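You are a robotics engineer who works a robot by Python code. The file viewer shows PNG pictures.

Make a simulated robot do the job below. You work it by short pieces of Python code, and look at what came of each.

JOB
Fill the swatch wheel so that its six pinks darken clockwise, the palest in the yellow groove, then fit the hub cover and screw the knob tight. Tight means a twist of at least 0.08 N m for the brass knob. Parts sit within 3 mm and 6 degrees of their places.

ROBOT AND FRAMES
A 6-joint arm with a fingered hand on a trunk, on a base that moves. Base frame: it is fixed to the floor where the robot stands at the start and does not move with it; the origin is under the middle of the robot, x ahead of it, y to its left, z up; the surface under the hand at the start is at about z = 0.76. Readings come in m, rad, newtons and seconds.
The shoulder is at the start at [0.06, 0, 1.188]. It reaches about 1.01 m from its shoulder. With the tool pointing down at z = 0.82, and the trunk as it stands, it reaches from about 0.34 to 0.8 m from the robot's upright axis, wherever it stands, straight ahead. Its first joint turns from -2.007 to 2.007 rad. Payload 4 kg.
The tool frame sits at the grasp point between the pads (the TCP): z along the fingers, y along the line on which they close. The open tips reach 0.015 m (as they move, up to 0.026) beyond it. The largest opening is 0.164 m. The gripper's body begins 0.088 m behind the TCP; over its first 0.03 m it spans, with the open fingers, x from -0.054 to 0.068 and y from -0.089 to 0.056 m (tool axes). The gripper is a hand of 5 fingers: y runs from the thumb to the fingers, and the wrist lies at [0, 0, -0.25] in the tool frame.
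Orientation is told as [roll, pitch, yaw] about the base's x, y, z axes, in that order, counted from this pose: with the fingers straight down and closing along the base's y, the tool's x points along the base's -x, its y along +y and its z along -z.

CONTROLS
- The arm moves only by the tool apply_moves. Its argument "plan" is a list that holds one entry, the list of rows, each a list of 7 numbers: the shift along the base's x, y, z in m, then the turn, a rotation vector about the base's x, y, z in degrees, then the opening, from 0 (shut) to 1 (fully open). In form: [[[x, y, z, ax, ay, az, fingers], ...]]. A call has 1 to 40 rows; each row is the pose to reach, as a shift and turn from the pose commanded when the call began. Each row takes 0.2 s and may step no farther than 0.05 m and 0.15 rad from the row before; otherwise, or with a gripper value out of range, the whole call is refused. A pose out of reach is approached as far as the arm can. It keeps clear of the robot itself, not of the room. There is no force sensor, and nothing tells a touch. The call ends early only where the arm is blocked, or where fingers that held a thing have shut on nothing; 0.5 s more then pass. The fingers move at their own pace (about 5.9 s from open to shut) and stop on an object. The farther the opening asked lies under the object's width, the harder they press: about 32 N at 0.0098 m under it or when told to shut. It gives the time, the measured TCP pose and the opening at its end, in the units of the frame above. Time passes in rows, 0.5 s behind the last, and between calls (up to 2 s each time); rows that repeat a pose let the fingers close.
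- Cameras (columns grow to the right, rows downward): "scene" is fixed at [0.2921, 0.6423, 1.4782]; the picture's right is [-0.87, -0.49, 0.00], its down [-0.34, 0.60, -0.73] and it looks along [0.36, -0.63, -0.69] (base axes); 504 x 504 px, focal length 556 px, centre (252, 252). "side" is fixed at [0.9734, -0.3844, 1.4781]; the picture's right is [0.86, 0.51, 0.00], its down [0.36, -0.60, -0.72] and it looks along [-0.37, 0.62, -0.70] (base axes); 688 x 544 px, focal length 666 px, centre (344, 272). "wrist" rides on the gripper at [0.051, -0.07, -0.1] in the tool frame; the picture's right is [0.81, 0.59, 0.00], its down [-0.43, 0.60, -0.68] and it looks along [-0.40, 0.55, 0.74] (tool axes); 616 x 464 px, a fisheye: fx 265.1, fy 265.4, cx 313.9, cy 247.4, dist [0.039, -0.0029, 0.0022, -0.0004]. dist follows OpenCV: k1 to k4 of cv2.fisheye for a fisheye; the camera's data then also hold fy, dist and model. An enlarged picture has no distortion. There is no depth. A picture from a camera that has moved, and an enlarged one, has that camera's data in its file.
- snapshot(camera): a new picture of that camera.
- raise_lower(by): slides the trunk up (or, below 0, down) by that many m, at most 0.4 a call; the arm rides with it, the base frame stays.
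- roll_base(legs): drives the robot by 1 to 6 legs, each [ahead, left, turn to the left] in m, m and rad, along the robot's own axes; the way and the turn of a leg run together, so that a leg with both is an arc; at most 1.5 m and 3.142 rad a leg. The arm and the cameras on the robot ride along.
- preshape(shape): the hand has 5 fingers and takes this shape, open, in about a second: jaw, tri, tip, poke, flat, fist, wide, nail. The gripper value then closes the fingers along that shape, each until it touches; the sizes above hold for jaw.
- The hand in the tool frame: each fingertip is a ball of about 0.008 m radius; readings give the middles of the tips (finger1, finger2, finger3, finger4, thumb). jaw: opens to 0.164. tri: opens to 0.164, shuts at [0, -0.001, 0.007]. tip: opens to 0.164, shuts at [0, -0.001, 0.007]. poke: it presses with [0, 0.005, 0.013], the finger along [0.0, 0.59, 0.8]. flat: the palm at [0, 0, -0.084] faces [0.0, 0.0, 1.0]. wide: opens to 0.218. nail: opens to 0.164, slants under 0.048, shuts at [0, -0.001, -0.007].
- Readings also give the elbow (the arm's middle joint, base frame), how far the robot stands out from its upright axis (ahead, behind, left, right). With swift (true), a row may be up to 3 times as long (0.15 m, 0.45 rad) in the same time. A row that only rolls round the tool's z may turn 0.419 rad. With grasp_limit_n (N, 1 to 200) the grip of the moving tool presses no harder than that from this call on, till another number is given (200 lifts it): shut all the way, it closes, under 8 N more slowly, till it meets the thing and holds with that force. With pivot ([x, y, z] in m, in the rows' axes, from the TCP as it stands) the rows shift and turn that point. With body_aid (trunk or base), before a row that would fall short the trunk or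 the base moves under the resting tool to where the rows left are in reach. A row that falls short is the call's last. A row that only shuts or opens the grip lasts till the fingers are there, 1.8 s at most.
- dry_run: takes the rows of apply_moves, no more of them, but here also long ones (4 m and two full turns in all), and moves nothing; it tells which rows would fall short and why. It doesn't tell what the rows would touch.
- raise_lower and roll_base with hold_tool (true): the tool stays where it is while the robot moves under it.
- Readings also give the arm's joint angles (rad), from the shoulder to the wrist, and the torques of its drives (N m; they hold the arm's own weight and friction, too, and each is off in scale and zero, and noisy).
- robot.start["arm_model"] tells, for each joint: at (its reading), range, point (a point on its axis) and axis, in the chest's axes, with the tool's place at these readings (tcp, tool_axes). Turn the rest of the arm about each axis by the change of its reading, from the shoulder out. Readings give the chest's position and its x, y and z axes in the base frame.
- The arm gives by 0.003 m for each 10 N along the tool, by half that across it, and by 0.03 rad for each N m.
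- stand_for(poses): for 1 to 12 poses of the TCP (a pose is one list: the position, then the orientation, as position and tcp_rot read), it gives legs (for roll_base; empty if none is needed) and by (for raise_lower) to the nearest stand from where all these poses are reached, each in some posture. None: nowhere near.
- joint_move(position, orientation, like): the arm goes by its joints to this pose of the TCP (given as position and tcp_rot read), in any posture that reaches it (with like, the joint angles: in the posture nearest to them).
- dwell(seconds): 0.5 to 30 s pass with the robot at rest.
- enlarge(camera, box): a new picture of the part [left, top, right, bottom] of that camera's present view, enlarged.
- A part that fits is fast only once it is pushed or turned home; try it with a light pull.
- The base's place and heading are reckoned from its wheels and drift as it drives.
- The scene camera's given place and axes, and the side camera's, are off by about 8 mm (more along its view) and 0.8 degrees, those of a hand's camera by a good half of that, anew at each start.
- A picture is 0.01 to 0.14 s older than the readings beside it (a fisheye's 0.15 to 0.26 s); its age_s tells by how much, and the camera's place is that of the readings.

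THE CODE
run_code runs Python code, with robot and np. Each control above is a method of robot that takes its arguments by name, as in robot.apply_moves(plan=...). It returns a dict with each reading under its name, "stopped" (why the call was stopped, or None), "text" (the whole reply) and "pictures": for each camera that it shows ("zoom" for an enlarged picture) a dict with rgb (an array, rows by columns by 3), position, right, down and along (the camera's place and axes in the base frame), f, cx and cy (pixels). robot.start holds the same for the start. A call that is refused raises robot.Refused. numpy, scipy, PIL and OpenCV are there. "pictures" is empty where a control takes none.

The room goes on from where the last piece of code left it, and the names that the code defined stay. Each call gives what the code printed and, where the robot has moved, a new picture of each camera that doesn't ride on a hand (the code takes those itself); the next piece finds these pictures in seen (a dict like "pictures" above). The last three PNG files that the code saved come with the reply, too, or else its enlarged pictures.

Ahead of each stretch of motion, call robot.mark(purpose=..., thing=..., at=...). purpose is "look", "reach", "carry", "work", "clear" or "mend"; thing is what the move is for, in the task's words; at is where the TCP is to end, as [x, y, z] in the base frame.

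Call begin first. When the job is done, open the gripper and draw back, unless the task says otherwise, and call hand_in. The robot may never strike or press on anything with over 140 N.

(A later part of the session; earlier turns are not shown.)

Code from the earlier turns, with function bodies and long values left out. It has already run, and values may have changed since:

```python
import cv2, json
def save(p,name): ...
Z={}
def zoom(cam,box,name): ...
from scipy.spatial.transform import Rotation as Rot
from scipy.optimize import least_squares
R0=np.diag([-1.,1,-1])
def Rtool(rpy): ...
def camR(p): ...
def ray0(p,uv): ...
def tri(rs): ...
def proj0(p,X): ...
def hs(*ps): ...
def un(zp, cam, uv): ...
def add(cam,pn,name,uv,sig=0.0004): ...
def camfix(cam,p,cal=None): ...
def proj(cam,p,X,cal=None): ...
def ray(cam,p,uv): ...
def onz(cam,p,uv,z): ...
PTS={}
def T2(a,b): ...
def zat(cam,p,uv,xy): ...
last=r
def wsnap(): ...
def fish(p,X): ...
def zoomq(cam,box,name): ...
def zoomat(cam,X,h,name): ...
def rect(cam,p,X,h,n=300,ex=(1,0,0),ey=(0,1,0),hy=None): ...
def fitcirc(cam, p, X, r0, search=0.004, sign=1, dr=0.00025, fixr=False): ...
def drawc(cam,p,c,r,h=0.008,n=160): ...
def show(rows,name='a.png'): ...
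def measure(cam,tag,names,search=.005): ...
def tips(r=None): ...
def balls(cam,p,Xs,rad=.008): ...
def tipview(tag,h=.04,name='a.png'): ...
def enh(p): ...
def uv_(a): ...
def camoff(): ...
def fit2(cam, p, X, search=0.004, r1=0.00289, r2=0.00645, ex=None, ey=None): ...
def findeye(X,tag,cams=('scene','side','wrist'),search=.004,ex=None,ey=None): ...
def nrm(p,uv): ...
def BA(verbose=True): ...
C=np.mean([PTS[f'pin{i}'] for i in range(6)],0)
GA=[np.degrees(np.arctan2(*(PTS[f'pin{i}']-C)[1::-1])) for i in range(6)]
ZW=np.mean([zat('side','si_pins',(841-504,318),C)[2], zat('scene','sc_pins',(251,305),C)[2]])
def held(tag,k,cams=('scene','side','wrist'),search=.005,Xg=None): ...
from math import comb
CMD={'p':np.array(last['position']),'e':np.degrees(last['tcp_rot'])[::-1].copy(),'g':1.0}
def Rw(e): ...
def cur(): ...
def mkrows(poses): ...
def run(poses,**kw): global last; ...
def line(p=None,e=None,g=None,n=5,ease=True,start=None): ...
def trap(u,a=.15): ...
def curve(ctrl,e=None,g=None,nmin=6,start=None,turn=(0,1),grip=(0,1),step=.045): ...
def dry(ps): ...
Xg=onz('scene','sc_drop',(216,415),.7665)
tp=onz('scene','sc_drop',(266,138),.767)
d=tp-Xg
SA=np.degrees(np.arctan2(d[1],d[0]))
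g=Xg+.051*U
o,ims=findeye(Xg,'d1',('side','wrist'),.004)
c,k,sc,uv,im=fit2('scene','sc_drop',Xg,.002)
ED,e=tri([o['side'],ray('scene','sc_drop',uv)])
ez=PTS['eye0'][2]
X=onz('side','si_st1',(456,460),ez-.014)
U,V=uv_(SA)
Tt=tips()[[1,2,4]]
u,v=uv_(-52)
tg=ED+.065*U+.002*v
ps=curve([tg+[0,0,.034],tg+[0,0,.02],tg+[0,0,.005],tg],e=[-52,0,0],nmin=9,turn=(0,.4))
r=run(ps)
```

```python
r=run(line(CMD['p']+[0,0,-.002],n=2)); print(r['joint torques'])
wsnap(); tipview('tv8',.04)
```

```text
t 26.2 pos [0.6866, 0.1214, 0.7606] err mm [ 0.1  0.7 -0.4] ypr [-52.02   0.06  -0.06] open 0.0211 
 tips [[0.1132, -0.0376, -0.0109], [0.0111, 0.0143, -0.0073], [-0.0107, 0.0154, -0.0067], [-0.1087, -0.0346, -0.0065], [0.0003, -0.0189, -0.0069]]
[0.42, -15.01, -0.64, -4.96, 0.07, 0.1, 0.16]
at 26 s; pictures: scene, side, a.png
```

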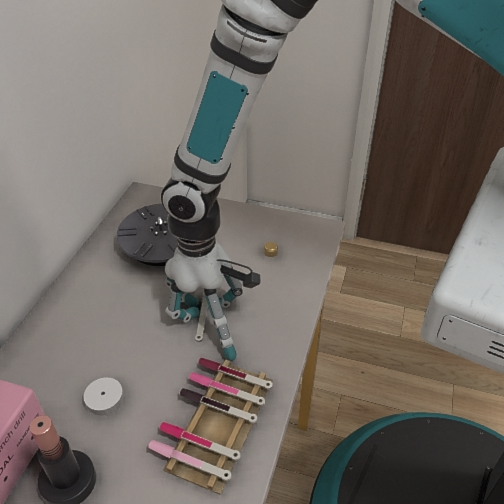

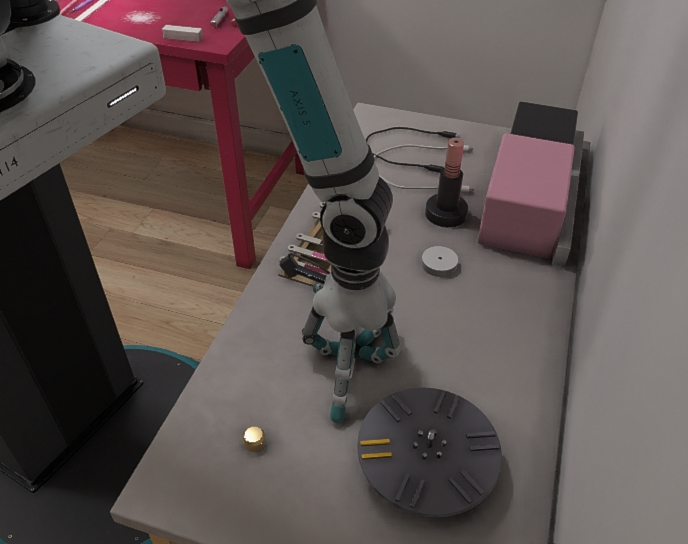

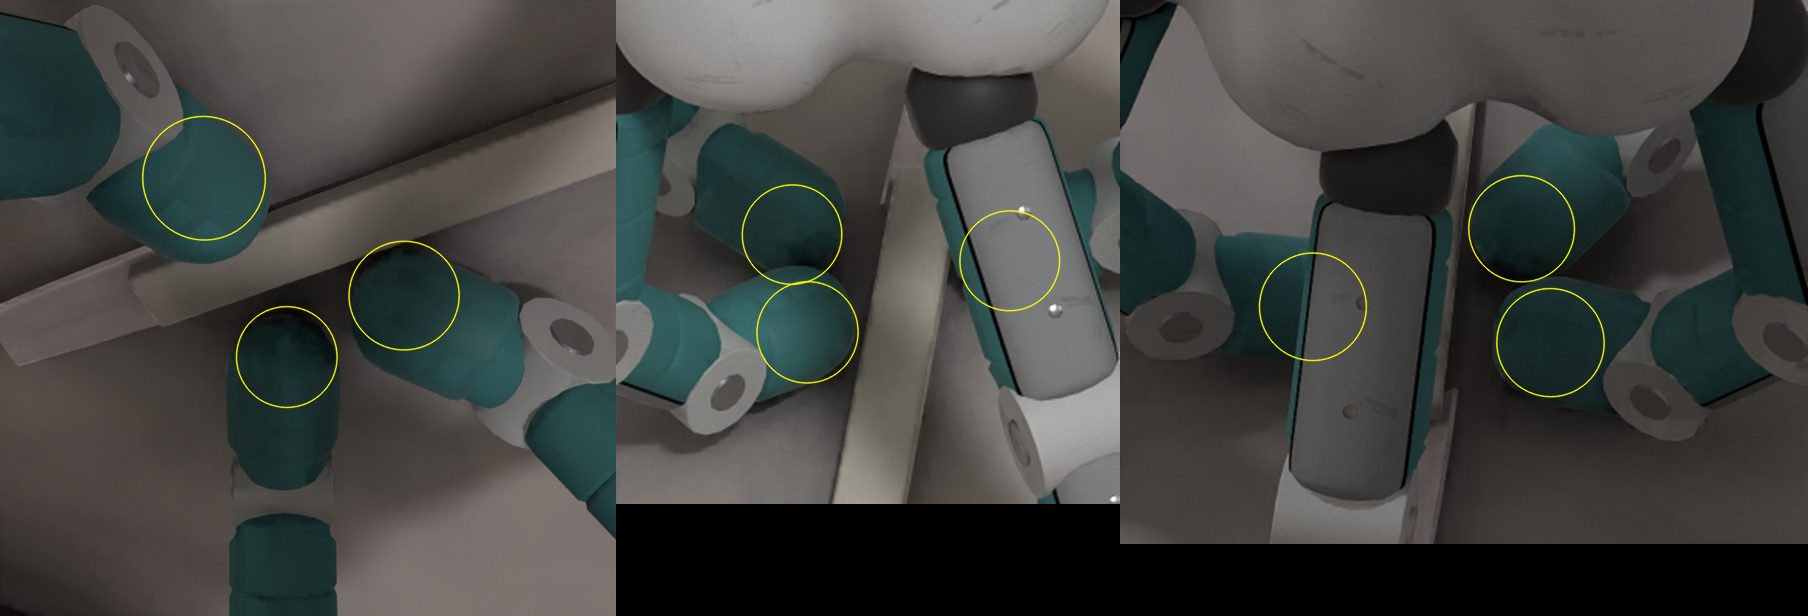

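```python
def shift(cam,a,b,X,h=.008):
    # image-plane shift (mm: right, down) of the patch round X from picture a to b
    o,Rc=camfix(cam,Z[a]); n=160
    A=rect(cam,a,X,h,n,Rc[0],-Rc[1]).astype(np.float32).mean(2); B=rect(cam,b,X,h*2,2*n-1,Rc[0],-Rc[1]).astype(np.float32).mean(2)
    m=cv2.matchTemplate(B,A,cv2.TM_CCOEFF_NORMED); j,i=np.unravel_index(m.argmax(),m.shape)
    return (np.array([i,j])-(m.shape[0]-1)/2)*2*h/(n-1)*1000,round(float(m.max()),2)
for cam,uvs in(('side',[(526,412),(67,331),(232,420),(225,150),(540,165)]),('scene',[(120,387),(441,308),(360,100)])):
    for uv in uvs: print(cam,uv,shift(cam,f'tv7_{cam}',f'tv8_{cam}',onz(cam,f'tv7_{cam}',uv,.78)))
print(nrm(Z['tv7_wrist'],(158,308)),nrm(Z['tv8_wrist'],(162,326)),nrm(Z['tv7_wrist'],(562,324)),nrm(Z['tv8_wrist'],(574,338)))
a=zoomat('side',tips()[3],.02,'i4');b=zoomat('scene',tips()[0],.02,'i1');c=zoomat('side',tips()[2],.025,'i3'); show([[enh(a),enh(b),enh(c)]])
```

```text
side (526, 412) (array([-0.1509,  0.3522]), 0.98)
side (67, 331) (array([0.0503, 0.3522]), 0.99)
side (232, 420) (array([0.0503, 0.2516]), 0.99)
side (225, 150) (array([0.0503, 0.4528]), 1.0)
side (540, 165) (array([-0.1509,  0.3522]), 0.98)
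scene (120, 387) (array([-0.0503,  0.956 ]), 0.99)
scene (441, 308) (array([-0.0503,  1.0566]), 1.0)
scene (360, 100) (array([-0.0503,  1.1572]), 1.0)
[-0.1196  0.0249] [-0.1226  0.0313] [0.3705 0.0443] [0.3731 0.0457]
at 26 s; pictures: a.png
```

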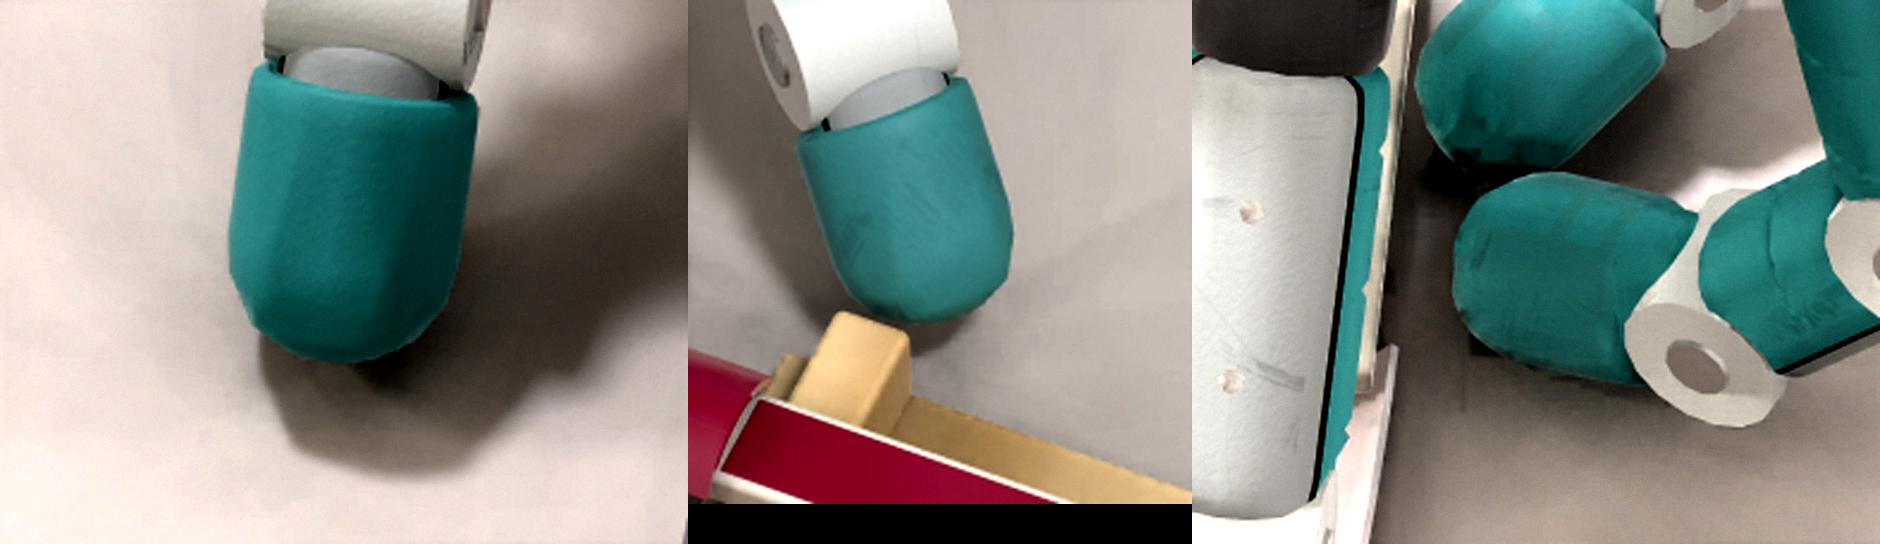

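```python
p=CMD['p']+[0,0,-.0005]
r=run([(p,CMD['e'],CMD['g']),(p,CMD['e'],0)],grasp_limit_n=5); print(r['joint torques'])
wsnap(); tipview('tv9',.04)
```

```text
t 27.7 pos [0.6865, 0.1214, 0.7604] err mm [ 0.   0.7 -0.1] ypr [-52.14   0.    -0.23] open 0.0101 
 tips [[0.1073, -0.0356, -0.0055], [0.0059, 0.0109, -0.0077], [-0.0066, 0.01, -0.0078], [-0.1075, -0.0359, -0.0058], [0.0003, -0.0125, -0.0077]]
[-0.28, -14.49, -0.74, -4.67, 0.0, 0.09, 0.19]
at 28 s; pictures: scene, side, a.png
```

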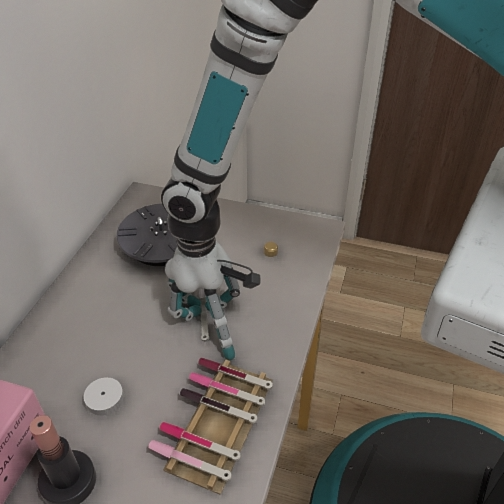

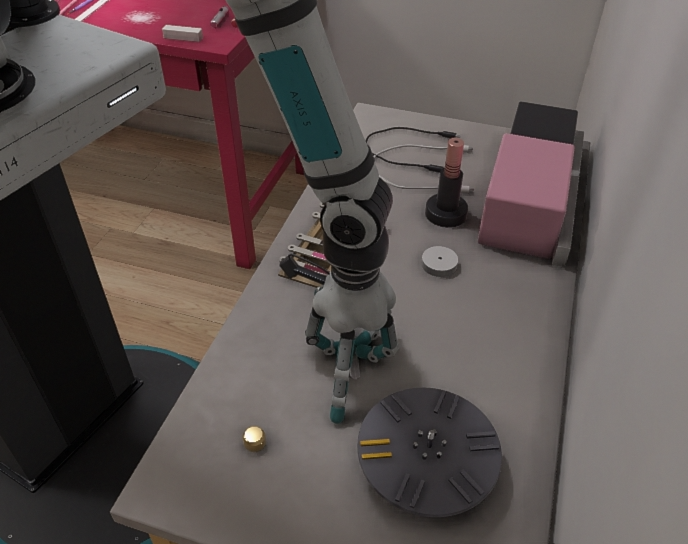

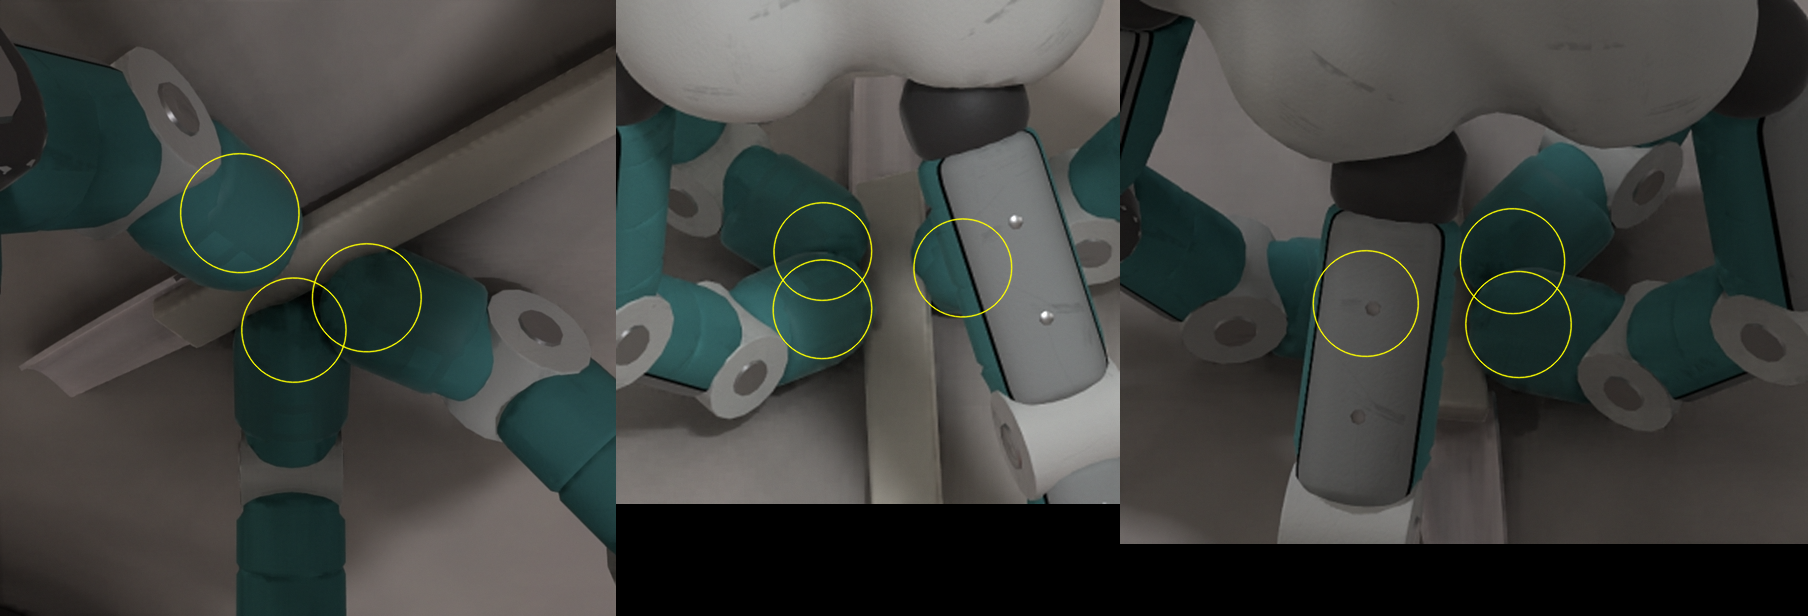

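```python
r=run(line(CMD['p']+[0,0,.032],n=5,ease=False))
wsnap(); tipview('tv10',.07)
```

```text
t 29.1 pos [0.6861, 0.1217, 0.7928] err mm [-0.4  1.   0.3] ypr [-52.14   0.    -0.11] open 0.01 
 tips [[0.1002, -0.0327, -0.0001], [0.0082, 0.0099, -0.0082], [-0.0066, 0.01, -0.0078], [-0.0973, -0.0315, 0.0014], [0.0003, -0.0125, -0.0077]]
at 29 s; pictures: scene, side, a.png
```

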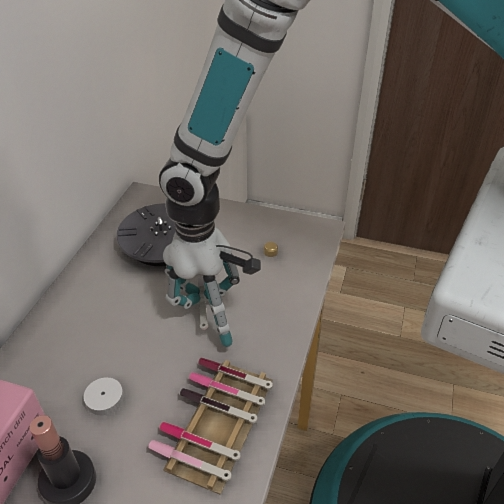

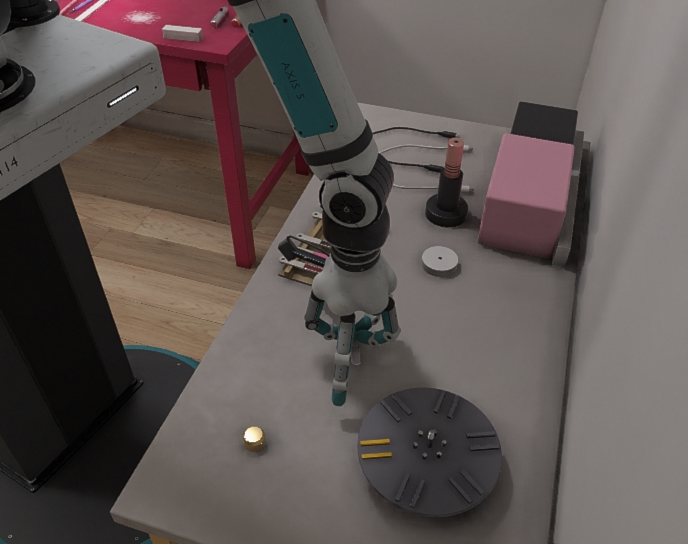

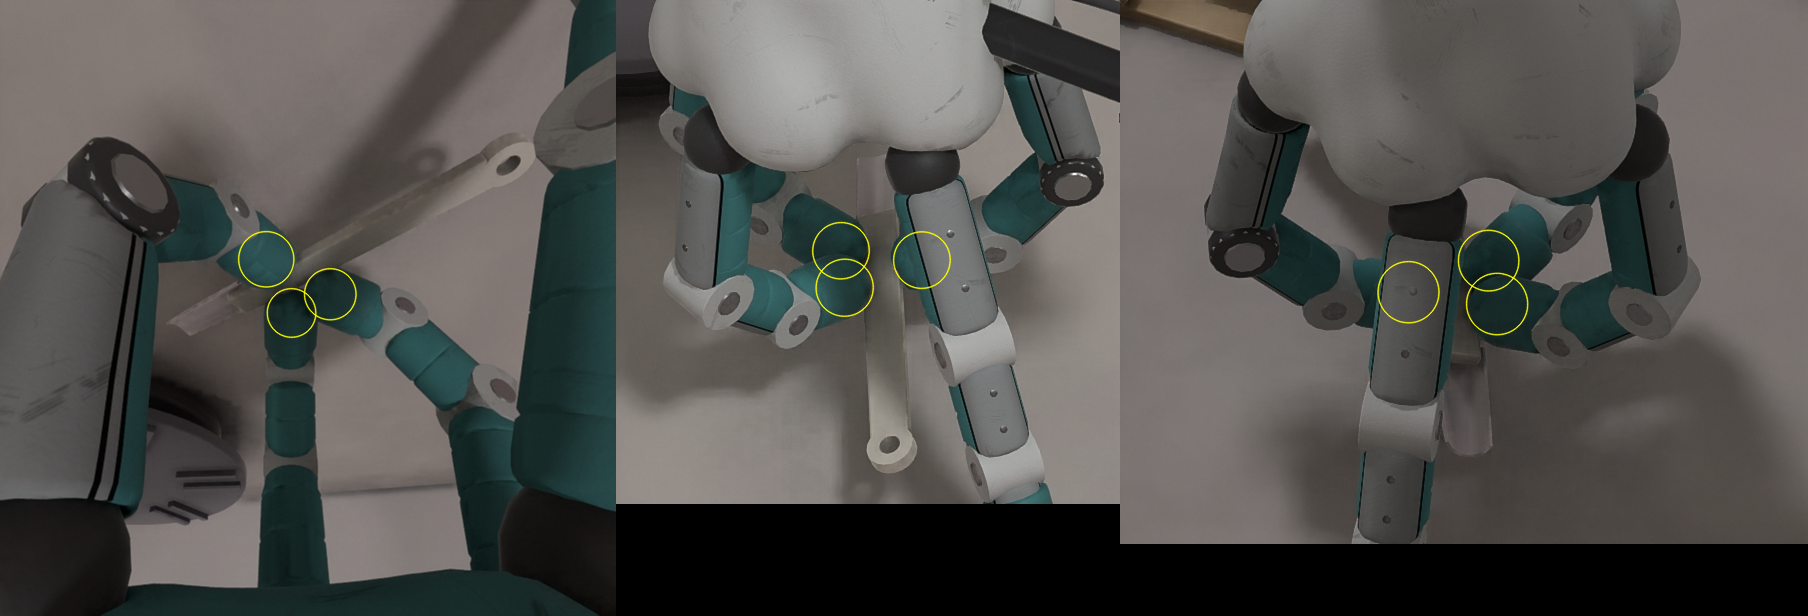

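```python
U0,V0=uv_(GA[0])
rc=[]
for a,b in[((467,187),(113,277)),((377,194),(214,271)),((469,225),(107,225)),((378,231),(205,218))]:
    X,e=T2(('scene','sc_wheel',a),('side','si_wheel',b)); rc.append(X); print((X-C)@U0,(X-C)@V0,X[2])
ZR=np.mean([x[2] for x in rc]); print('rim',[np.linalg.norm((onz('side','si_wheel',uv,ZW)-C)[:2]) for uv in[(99,240),(588,280),(320,43)]])
E,e=T2(('scene','tv10_scene',(274,444)),('wrist','tv10_wrist',(508,164))); print('eye local',Rw(CMD['e']).inv().apply(E-CMD['p']),e)
yaw=GA[0]+90; u,v=uv_(yaw)
tg=C+.0735*U0+.013*u+.0012*v-np.array([0,.0008,0]); tg[2]=ZR+.002
print(tg,yaw)
robot.mark(purpose='mend',thing='palest pink swatch',at=tg.tolist())
ps=curve([CMD['p']+[0,0,.05],tg+[0,0,.05],tg+[0,0,.025],tg+[0,0,.005],tg],e=[yaw,0,0],nmin=14); dry(ps)
r=run(ps); print(r['joint torques'])
wsnap(); tipview('tv11',.07)
```

```text
0.07998926340985527 0.009669518296922577 0.8026226636510643
0.04567390518582623 0.009897141447348568 0.8019672294224026
0.07985480073678303 -0.011185356326876538 0.8011676504533601
0.045782881624935844 -0.011089193899532949 0.8011723734763971
rim [np.float64(0.0831931395103622), np.float64(0.08345689269271711), np.float64(0.08267278540600163)]
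eye local [-0.0659  0.0017  0.0055] [np.float64(0.0004183292352128802), np.float64(0.0004183292352129793)]
[ 0.7971 -0.0356  0.8037] -54.42599234295332
14 every row is in reach
t 32.0 pos [0.7966, -0.0352, 0.8047] err mm [-0.5  0.4  1. ] ypr [-54.49   0.     0.  ] open 0.0094 
 tips [[0.1017, -0.0322, -0.0014], [0.0079, 0.0097, -0.0074], [-0.0066, 0.0102, -0.0073], [-0.0939, -0.0313, 0.0033], [0.0003, -0.0125, -0.0077]]
[0.05, -16.77, -0.64, -6.99, -0.01, 0.14, 0.16]
at 32 s; pictures: scene, side, a.png
```

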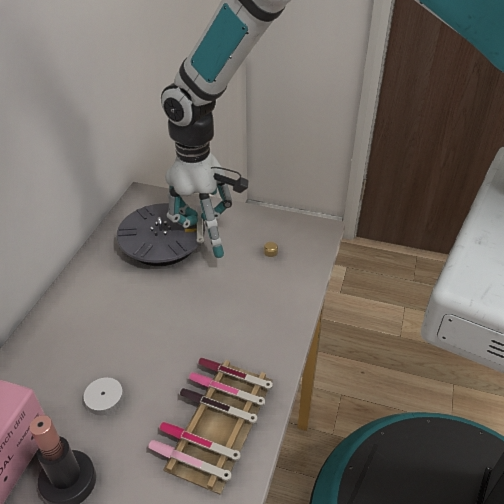

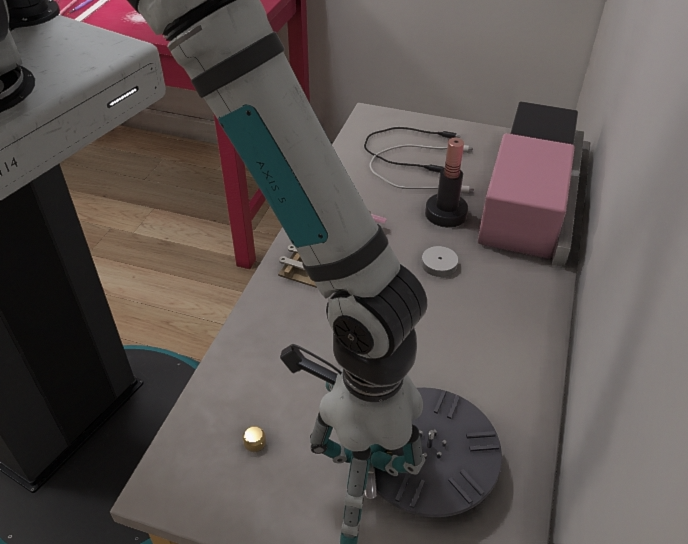

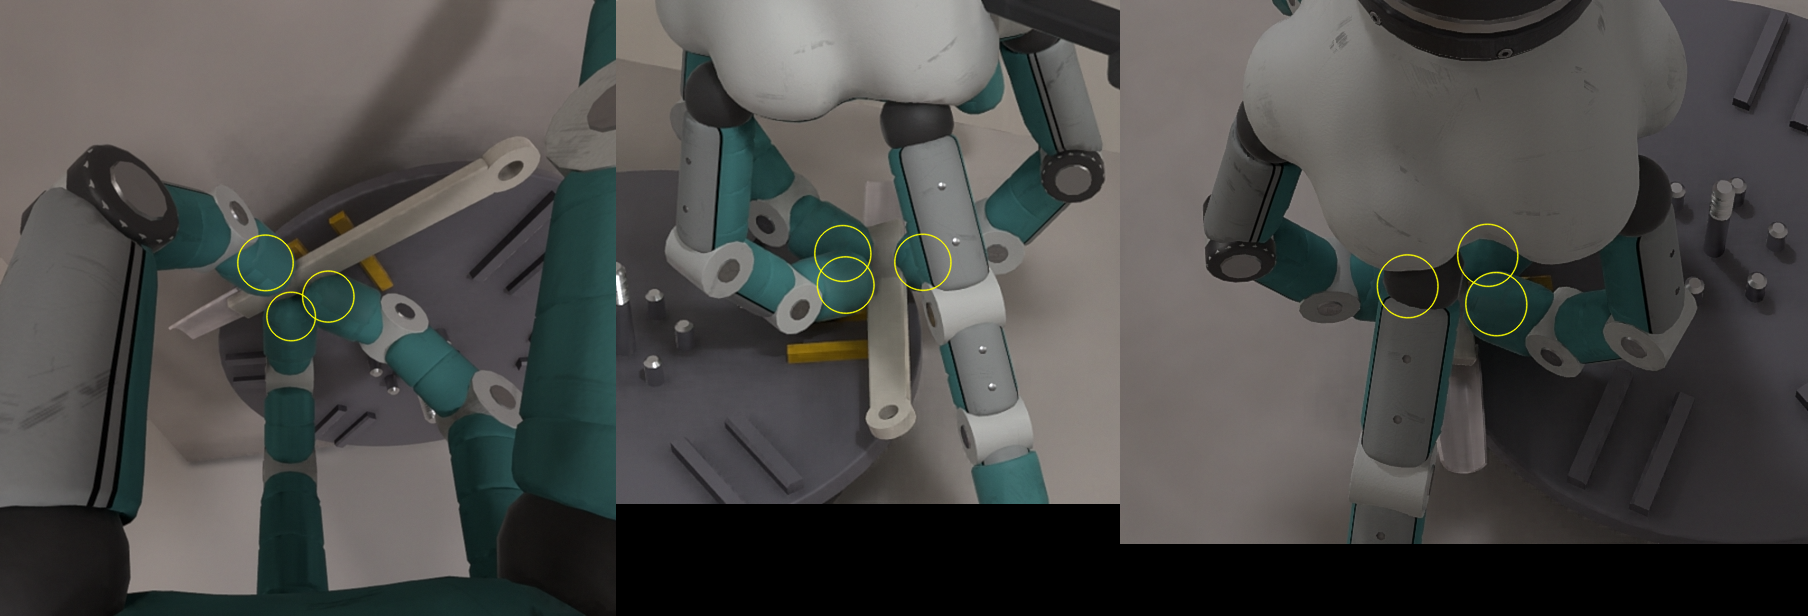

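```python
E,e=T2(('scene','tv11_scene',(273,412)),('wrist','tv11_wrist',(511,170))); print((E-C)@U0,(E-C)@V0,E[2],e)
X=onz('side','tv11_side',(343,462),.8075); print((X-C)@U0,(X-C)@V0)
c=C+.0735*U0; c[2]=.805
show([[enh(zoomat(cam,c,.035,f'nz_{cam}')) for cam in('wrist','scene')]])
```

```text
0.07354410542121037 -0.05165634630628538 0.8129379969807661 [np.float64(0.0004462212064655419), np.float64(0.0004462212064656824)]
0.0760741183423662 0.06074494600969817
at 32 s; pictures: a.png
```

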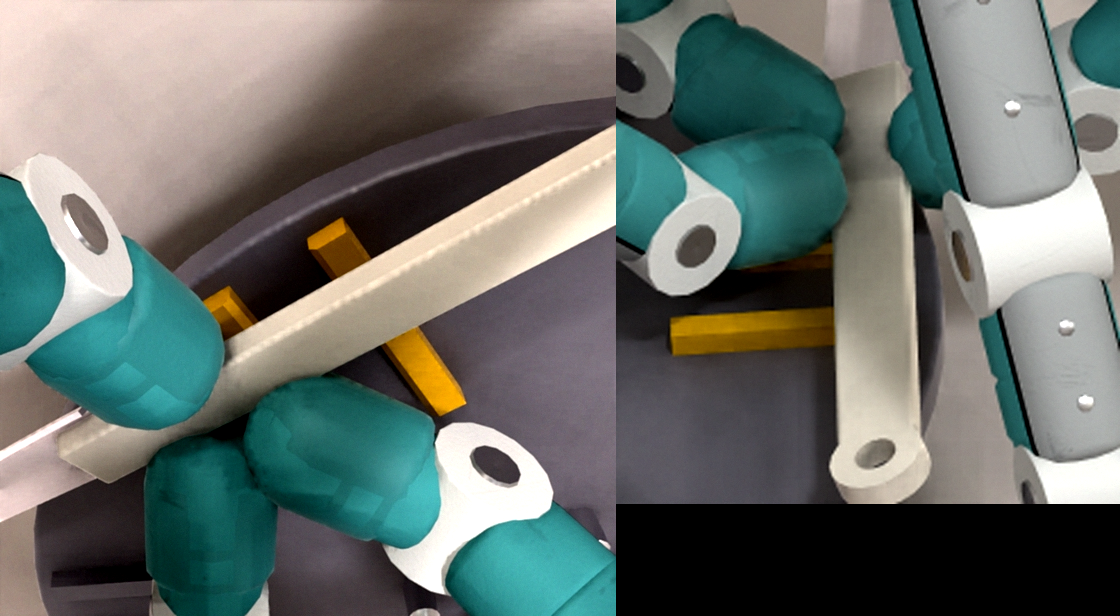

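```python
p=CMD['p']-.002*U0+[0,0,-.0033]
r=run(line(p,n=3)); print(r['joint torques'])
r=run([(p,CMD['e'],.024/.164)]); 
wsnap(); show([[enh(zoomat(cam,c,.06,f'nz_{cam}')) for cam in('wrist','scene','side')]])
```

```text
t 33.0 pos [0.7978, -0.0337, 0.798] err mm [-0.9  0.7 -2.4] ypr [-54.49   0.     0.  ] open 0.0094 
 tips [[0.1017, -0.0322, -0.0014], [0.0079, 0.0097, -0.0074], [-0.0066, 0.0102, -0.0073], [-0.0939, -0.0313, 0.0033], [0.0003, -0.0125, -0.0077]]
[-0.48, -16.8, -0.59, -6.91, 0.04, 0.13, 0.19]
t 34.5 pos [0.7979, -0.0335, 0.7981] err mm [-0.8  0.9 -2.3] ypr [-54.49   0.     0.  ] open 0.0238 
 tips [[0.1122, -0.0359, -0.0097], [0.0108, 0.0164, -0.0085], [-0.0124, 0.016, -0.0069], [-0.1106, -0.0359, -0.0089], [0.0, -0.0207, -0.0073]]
at 34 s; pictures: scene, side, a.png
```

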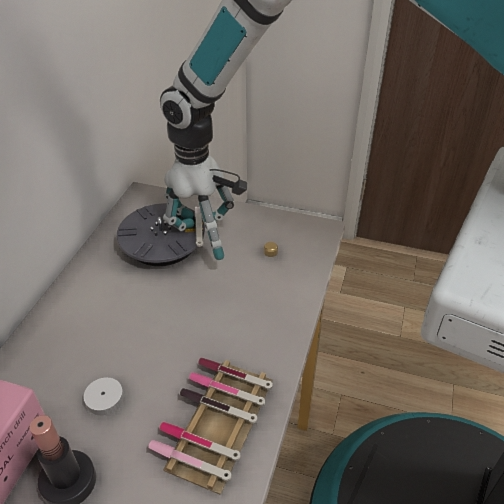

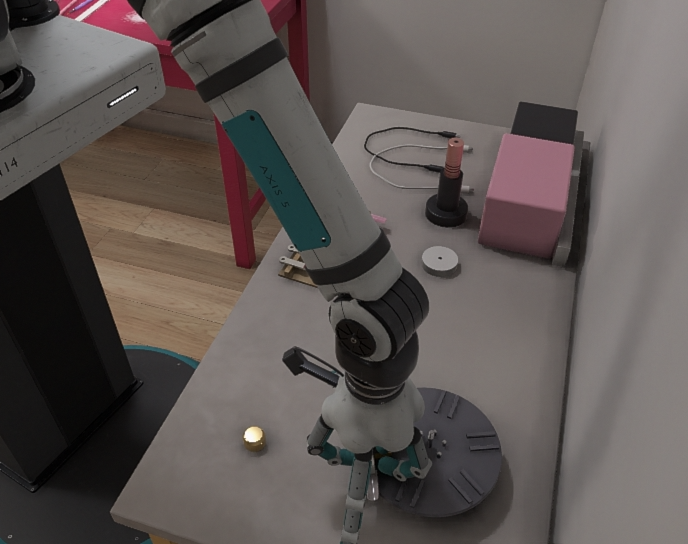

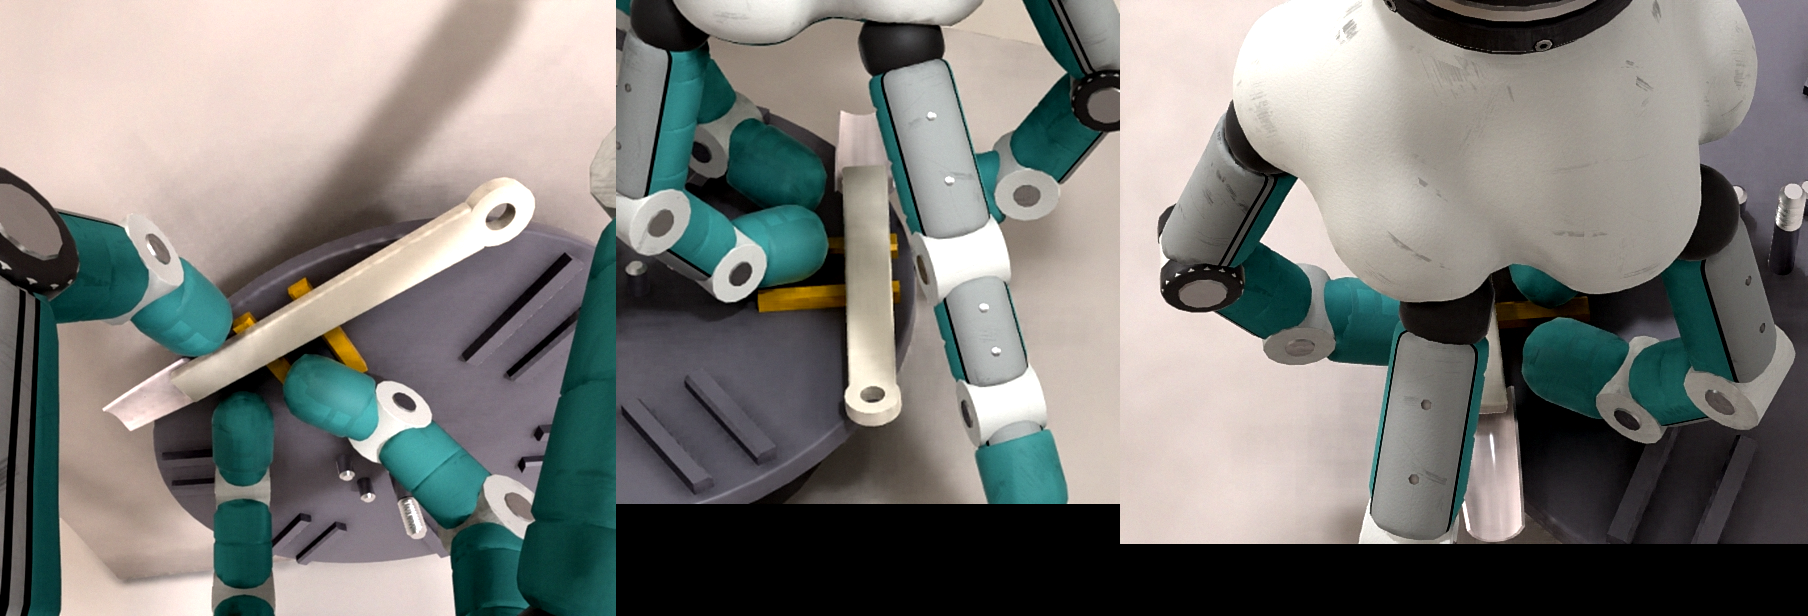

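```python
Rt=Rtool(last['tcp_rot']); P0=np.array(last['position'])
print('cam housing',Rt.T@(T2(('scene','sc0',(240,187)),('side','si0',(295,361)))[0]-P0))
print('thumb knuckle',Rt.T@(T2(('scene','nz_scene',(484,101)),('side','nz_side',(82,290)))[0]-P0),'distal',Rt.T@(T2(('scene','nz_scene',(411,194)),('side','nz_side',(180,346)))[0]-P0))
r=run(line(CMD['p']+[0,0,.065],n=6),grasp_limit_n=200)
r=robot.preshape(shape='tip'); last=r; CMD['g']=1.0; print(r['position'],r['opening'],r['fingertips'])
wsnap()
Xg=C+.074*U0-.051*V0; Xg[2]=.806
o,ims=findeye(Xg,'d2',('scene','wrist'),.004)
show([ims,[zoomat(cam,c,.07,f'nz_{cam}') for cam in('wrist','scene','side')]])
```

```text
cam housing [ 0.0554 -0.079  -0.12  ]
thumb knuckle [-0.0045 -0.0613 -0.0355] distal [-0.0041 -0.0412 -0.0086]
t 36.0 pos [0.7975, -0.0343, 0.866] err mm [-1.2  0.1  0.6] ypr [-54.49   0.     0.  ] open 0.0239 
 tips [[0.1104, -0.0357, -0.0089], [0.0108, 0.0164, -0.0085], [-0.0124, 0.016, -0.0069], [-0.1106, -0.0359, -0.0089], [0.0, -0.0207, -0.0073]]
[0.7977, -0.0344, 0.8656] 0.1589 [[0.1104, -0.0357, -0.0089], [0.0509, 0.0708, 0.0077], [-0.0524, 0.072, 0.0075], [-0.1106, -0.0359, -0.0089], [-0.0004, -0.088, 0.0072]]
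scene [0.02 2.7  0.  ] scale 1.014 score 5.5
wrist [1.26 2.37 0.  ] scale 0.995 score 5.2
at 37 s; pictures: scene, side, a.png
```

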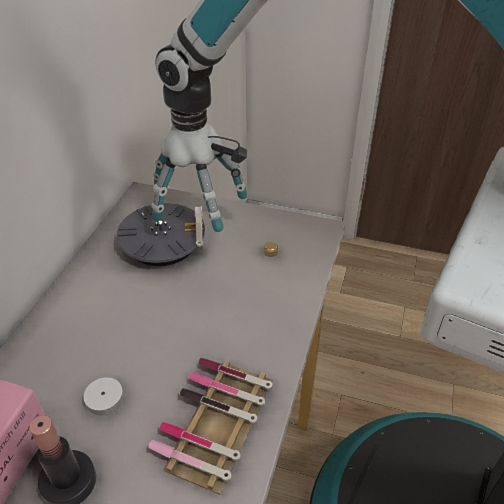

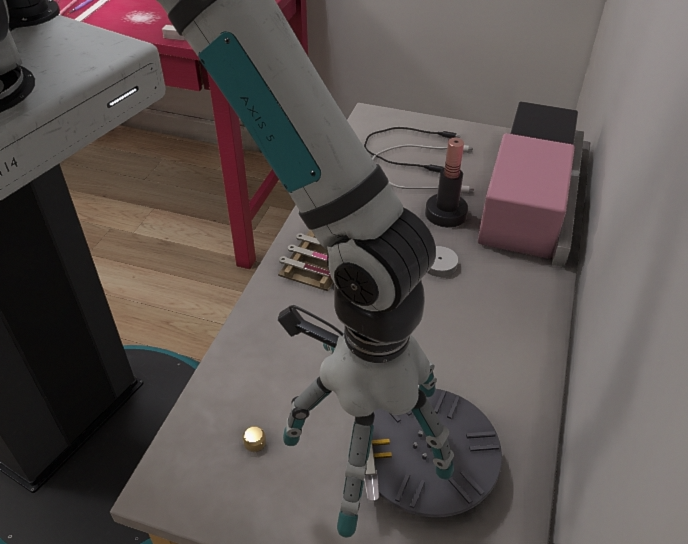

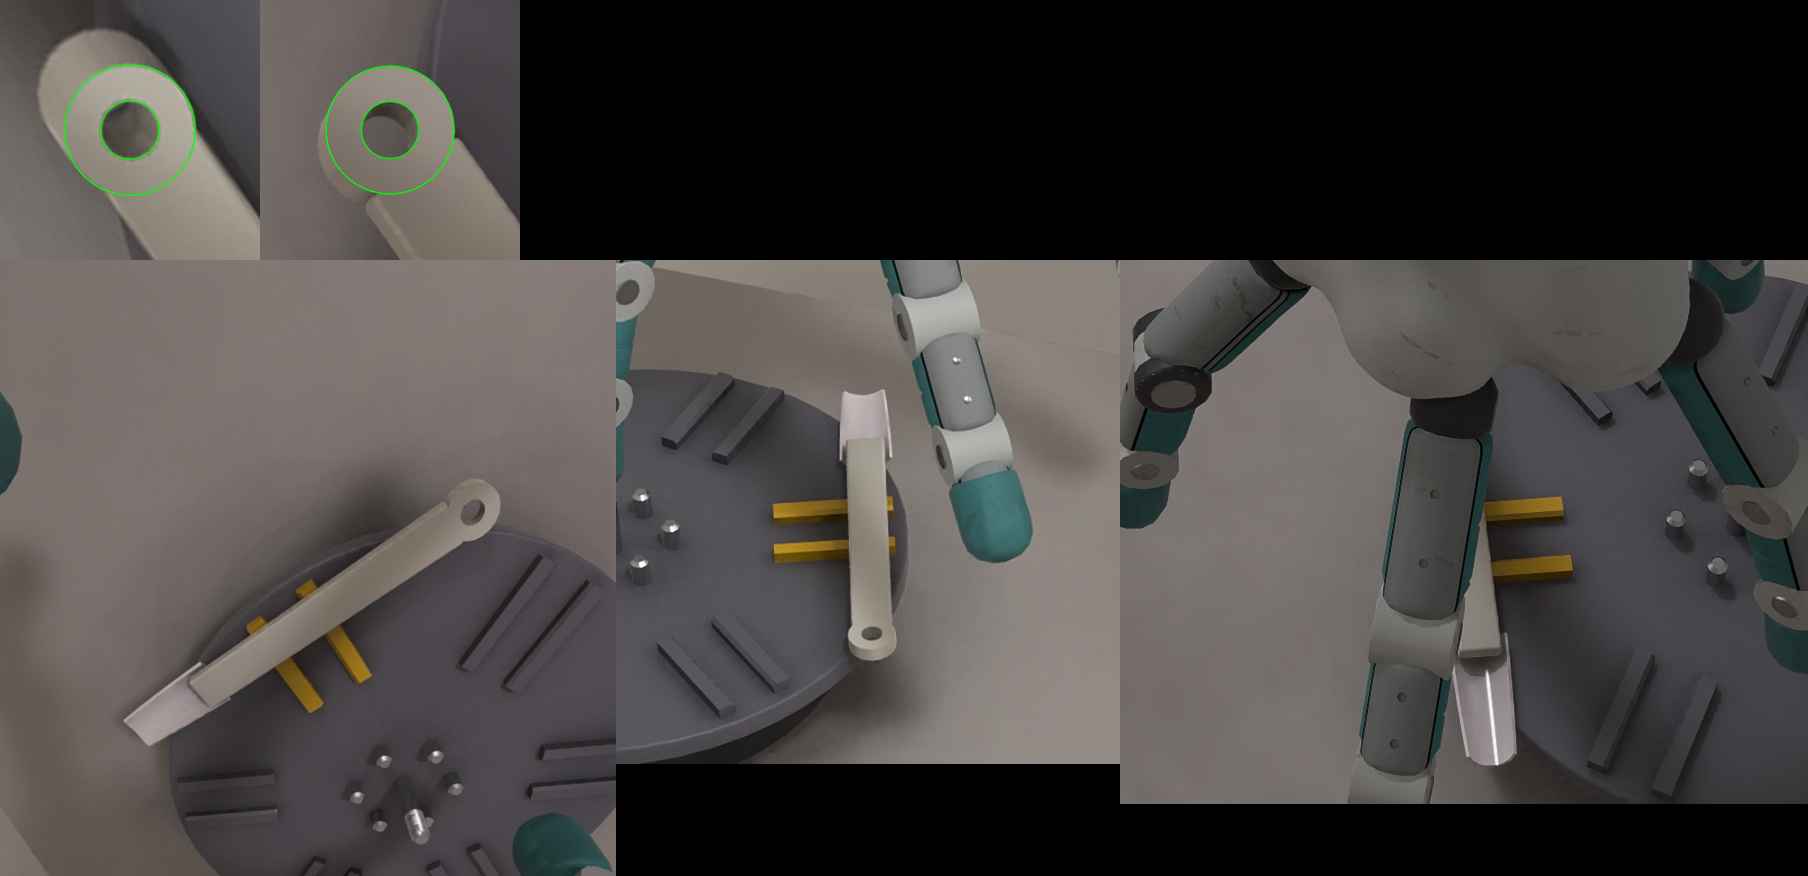

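```python
E=o['scene_c']; X2,e=T2(('scene','nz_scene',(865-616,438-260)),('side','nz_side',(1481-1120,650-260))); print(E,X2,e,tri([o['scene'],o['wrist']]))
d=X2-E; SA=np.degrees(np.arctan2(d[1],d[0])); print(SA,np.linalg.norm(d),(E-C)@U0,(E-C)@V0)
u,v=uv_(SA); PIN=E+.007*u; PIN[2]=E[2]-.00225
eT=[SA,0,55]
def tcp_for(X,e,off): return X-Rw(e).apply(R0@np.array(off))
TG=tcp_for(PIN,eT,[0,-.0012,.006]); zt=Rw(eT).apply([0,0,-1.]); print(TG,zt)
pre=TG-.025*zt
robot.mark(purpose='mend',thing='palest pink swatch',at=TG.tolist())
ps=curve([CMD['p']+[-.02,.01,0],TG-.08*zt+[0,0,.015],pre],e=eT,g=.021/.164,nmin=24,grip=(0,.1)); dry(ps)
r=run(ps); print(r['joint angles'])
wsnap(); tipview('tv12',.05)
```

```text
[0.7585 0.019  0.806 ] [ 0.8087 -0.0519  0.8054] [np.float64(0.00013432423286664213), np.float64(0.00013432423286666978)] (array([0.7593, 0.0186, 0.8056]), [np.float64(0.0005002123243164784), np.float64(0.0005002123243164159)])
-54.72302952100525 0.08686501690949824 0.07241294858464555 -0.05318609843123888
[0.7591 0.0108 0.8082] [ 0.6687  0.4731 -0.5736]
24 would fall short: row 22, 23, 24 (row 22: joint 6 at its end (1 is at the shoulder); short by 0.005 m and 0.035 rad; another posture of the arm reaches the last pose; with body_aid the robot looks for a place from which the rows are in reach)
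t 41.8 pos [0.7405, -0.0052, 0.8281] err mm [-1.9 -4.2  5.6] ypr [-54.66   0.46  51.57] open 0.0215 
 tips [[0.1092, -0.0348, -0.0072], [0.0107, 0.0146, 0.0075], [-0.0109, 0.0145, 0.0063], [-0.1109, -0.0362, -0.0099], [0.0004, -0.0185, 0.0056]]
[0.323, 0.881, 0.0, 2.154, 2.124, 0.843, -3.016]
at 42 s; pictures: scene, side, a.png
```

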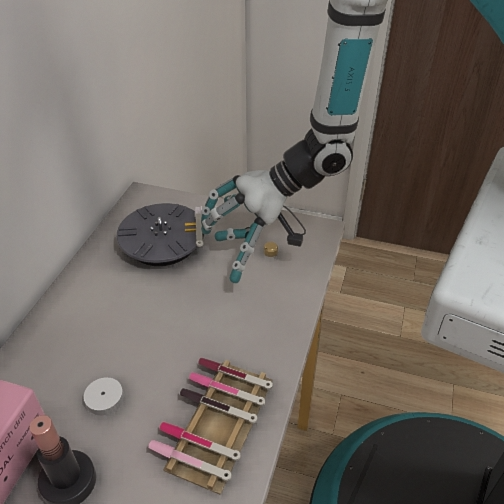

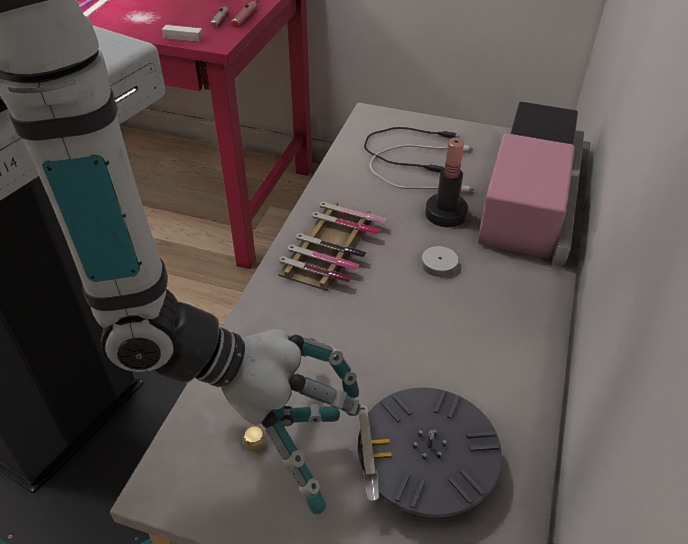

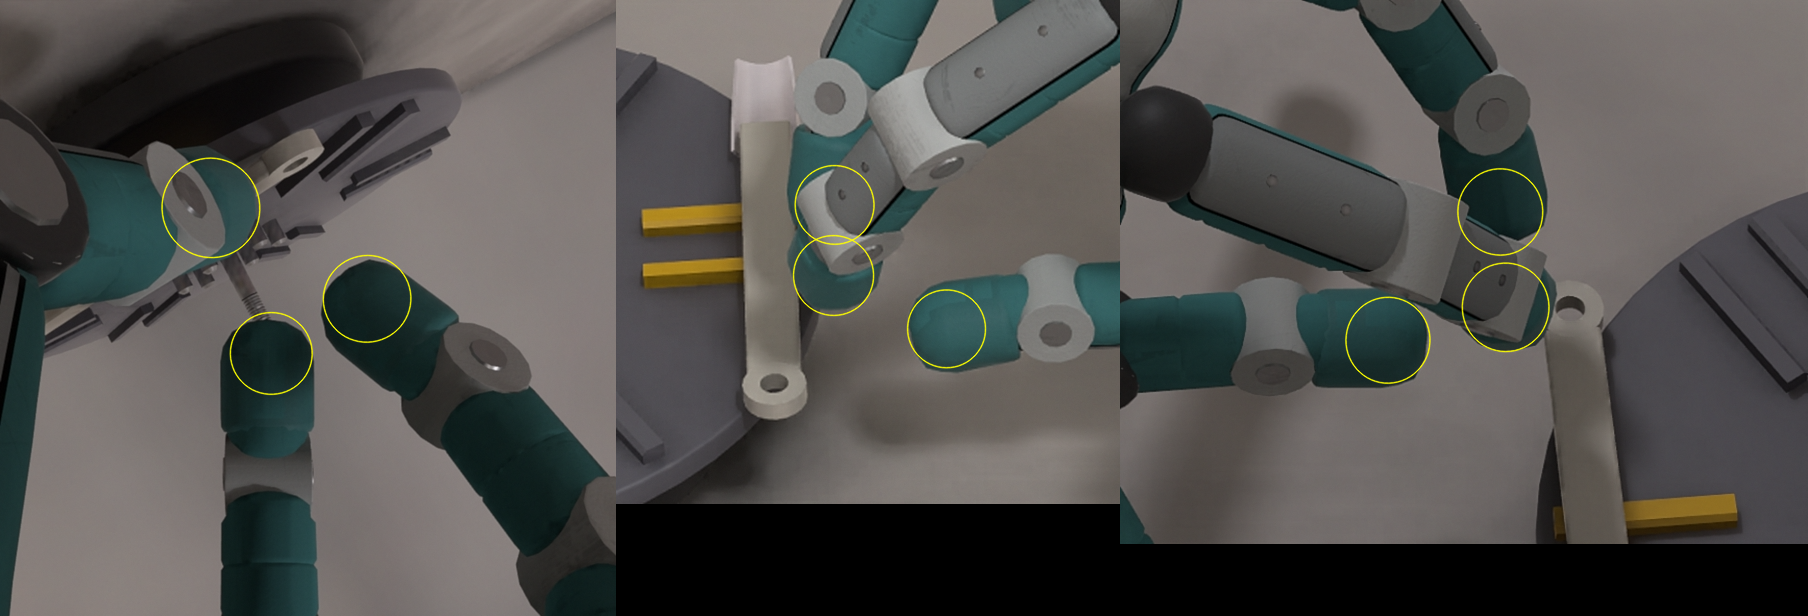

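```python
print(last['text'])
print(robot.dry_run(plan=[[[0,0,0,0,0,0,CMD['g']]]])['text']); print(tips()); print(CMD['p']+np.array(last['fingertips'])@(Rw(CMD['e']).as_matrix()@R0).T)
AM=robot.start['arm_model']
def FK(q):
    p=np.array(AM['tcp']); R=np.array(AM['tool_axes']).T
    for i in range(6,-1,-1):
        if i==2: continue
        Ri=Rot.from_rotvec(np.array(AM['axis'][i])*(q[i]-AM['at'][i])).as_matrix(); p=AM['point'][i]+Ri@(p-AM['point'][i]); R=Ri@R
    return p+np.array(last['chest position']),R
def IK(p,e,q0):
    Rt=Rw(e).as_matrix()@R0; idx=[0,1,3,4,5,6]
    def f(x):
        q=np.zeros(7);q[idx]=x;P,R=FK(q); return np.r_[P-p,.3*Rot.from_matrix(R@Rt.T).as_rotvec()]
    s=least_squares(f,np.array(q0)[idx]); q=np.zeros(7);q[idx]=s.x; return q
def jpath(ps,q=None,every=3):
    q=np.array(last['joint angles']) if q is None else q
    for i,(p,e,g) in enumerate(ps):
        q=IK(p,e,q)
        if i%every==0 or i==len(ps)-1: print(i,q.round(2))
    return q
for ro in(50,52,55):
    eT=[SA,0,ro]; print(ro,IK(tcp_for(PIN,eT,[0,-.0012,.006]),eT,last['joint angles']))
```

```text
time_s: 41.8
position: [0.7405, -0.0052, 0.8281]
tcp_rot: [0.9, 0.008, -0.954]
opening: 0.0215
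shape: tip
fingertips: [[0.1092, -0.0348, -0.0072], [0.0107, 0.0146, 0.0075], [-0.0109, 0.0145, 0.0063], [-0.1109, -0.0362, -0.0099], [0.0004, -0.0185, 0.0056]]
joint angles: [0.323, 0.881, 0.0, 2.154, 2.124, 0.843, -3.016]
joint torques: [0.02, -14.08, -0.58, -2.82, 0.05, 1.08, 0.2]
elbow: [0.5018, -0.0936, 1.3837]
out of reach, approached as far as the arm can: row 22 (row 22: joint 6 at its end (1 is at the shoulder); short by 0.005 m and 0.035 rad)
joints allow a turn about the tool's z of: [5.934, 0.0]
trunk travel left (down, up): [-0.716, 0.274]
robot x, y, heading: [0.1576, 0.0039, -0.002]
stands out: [0.632, 0.332, 0.308, 0.308]
chest position: [0.1621, 0.0011, 1.1884]
chest axes: [[1.0, 0.0005, -0.0015], [-0.0005, 1.0, -0.0004], [0.0015, 0.0004, 1.0]]
every row is in reach
fingertips at the last pose, as now bent (base frame): [[0.653, 0.069, 0.807], [0.744, 0.013, 0.837], [0.756, -0.006, 0.836], [0.778, -0.112, 0.806], [0.733, -0.008, 0.811]]
[[ 0.655   0.0682  0.8062]
 [ 0.7465  0.0121  0.835 ]
 [ 0.7582 -0.0061  0.8355]
 [ 0.7799 -0.113   0.805 ]
 [ 0.7344 -0.0089  0.8101]]
[[ 0.6582  0.0732  0.7981]
 [ 0.748   0.0161  0.8302]
 [ 0.7597 -0.0021  0.8308]
 [ 0.7828 -0.1082  0.7985]
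 [ 0.7372 -0.0041  0.8041]]
50 [ 0.2557  0.9396  0.      2.0816  2.1836  0.7978 -3.0129]
52 [ 0.2668  0.9574  0.      2.0807  2.1904  0.8432 -3.0346]
55 [ 0.2828  0.9857  0.      2.0769  2.1966  0.9109 -3.0635]
at 42 s; pictures: scene, side
```

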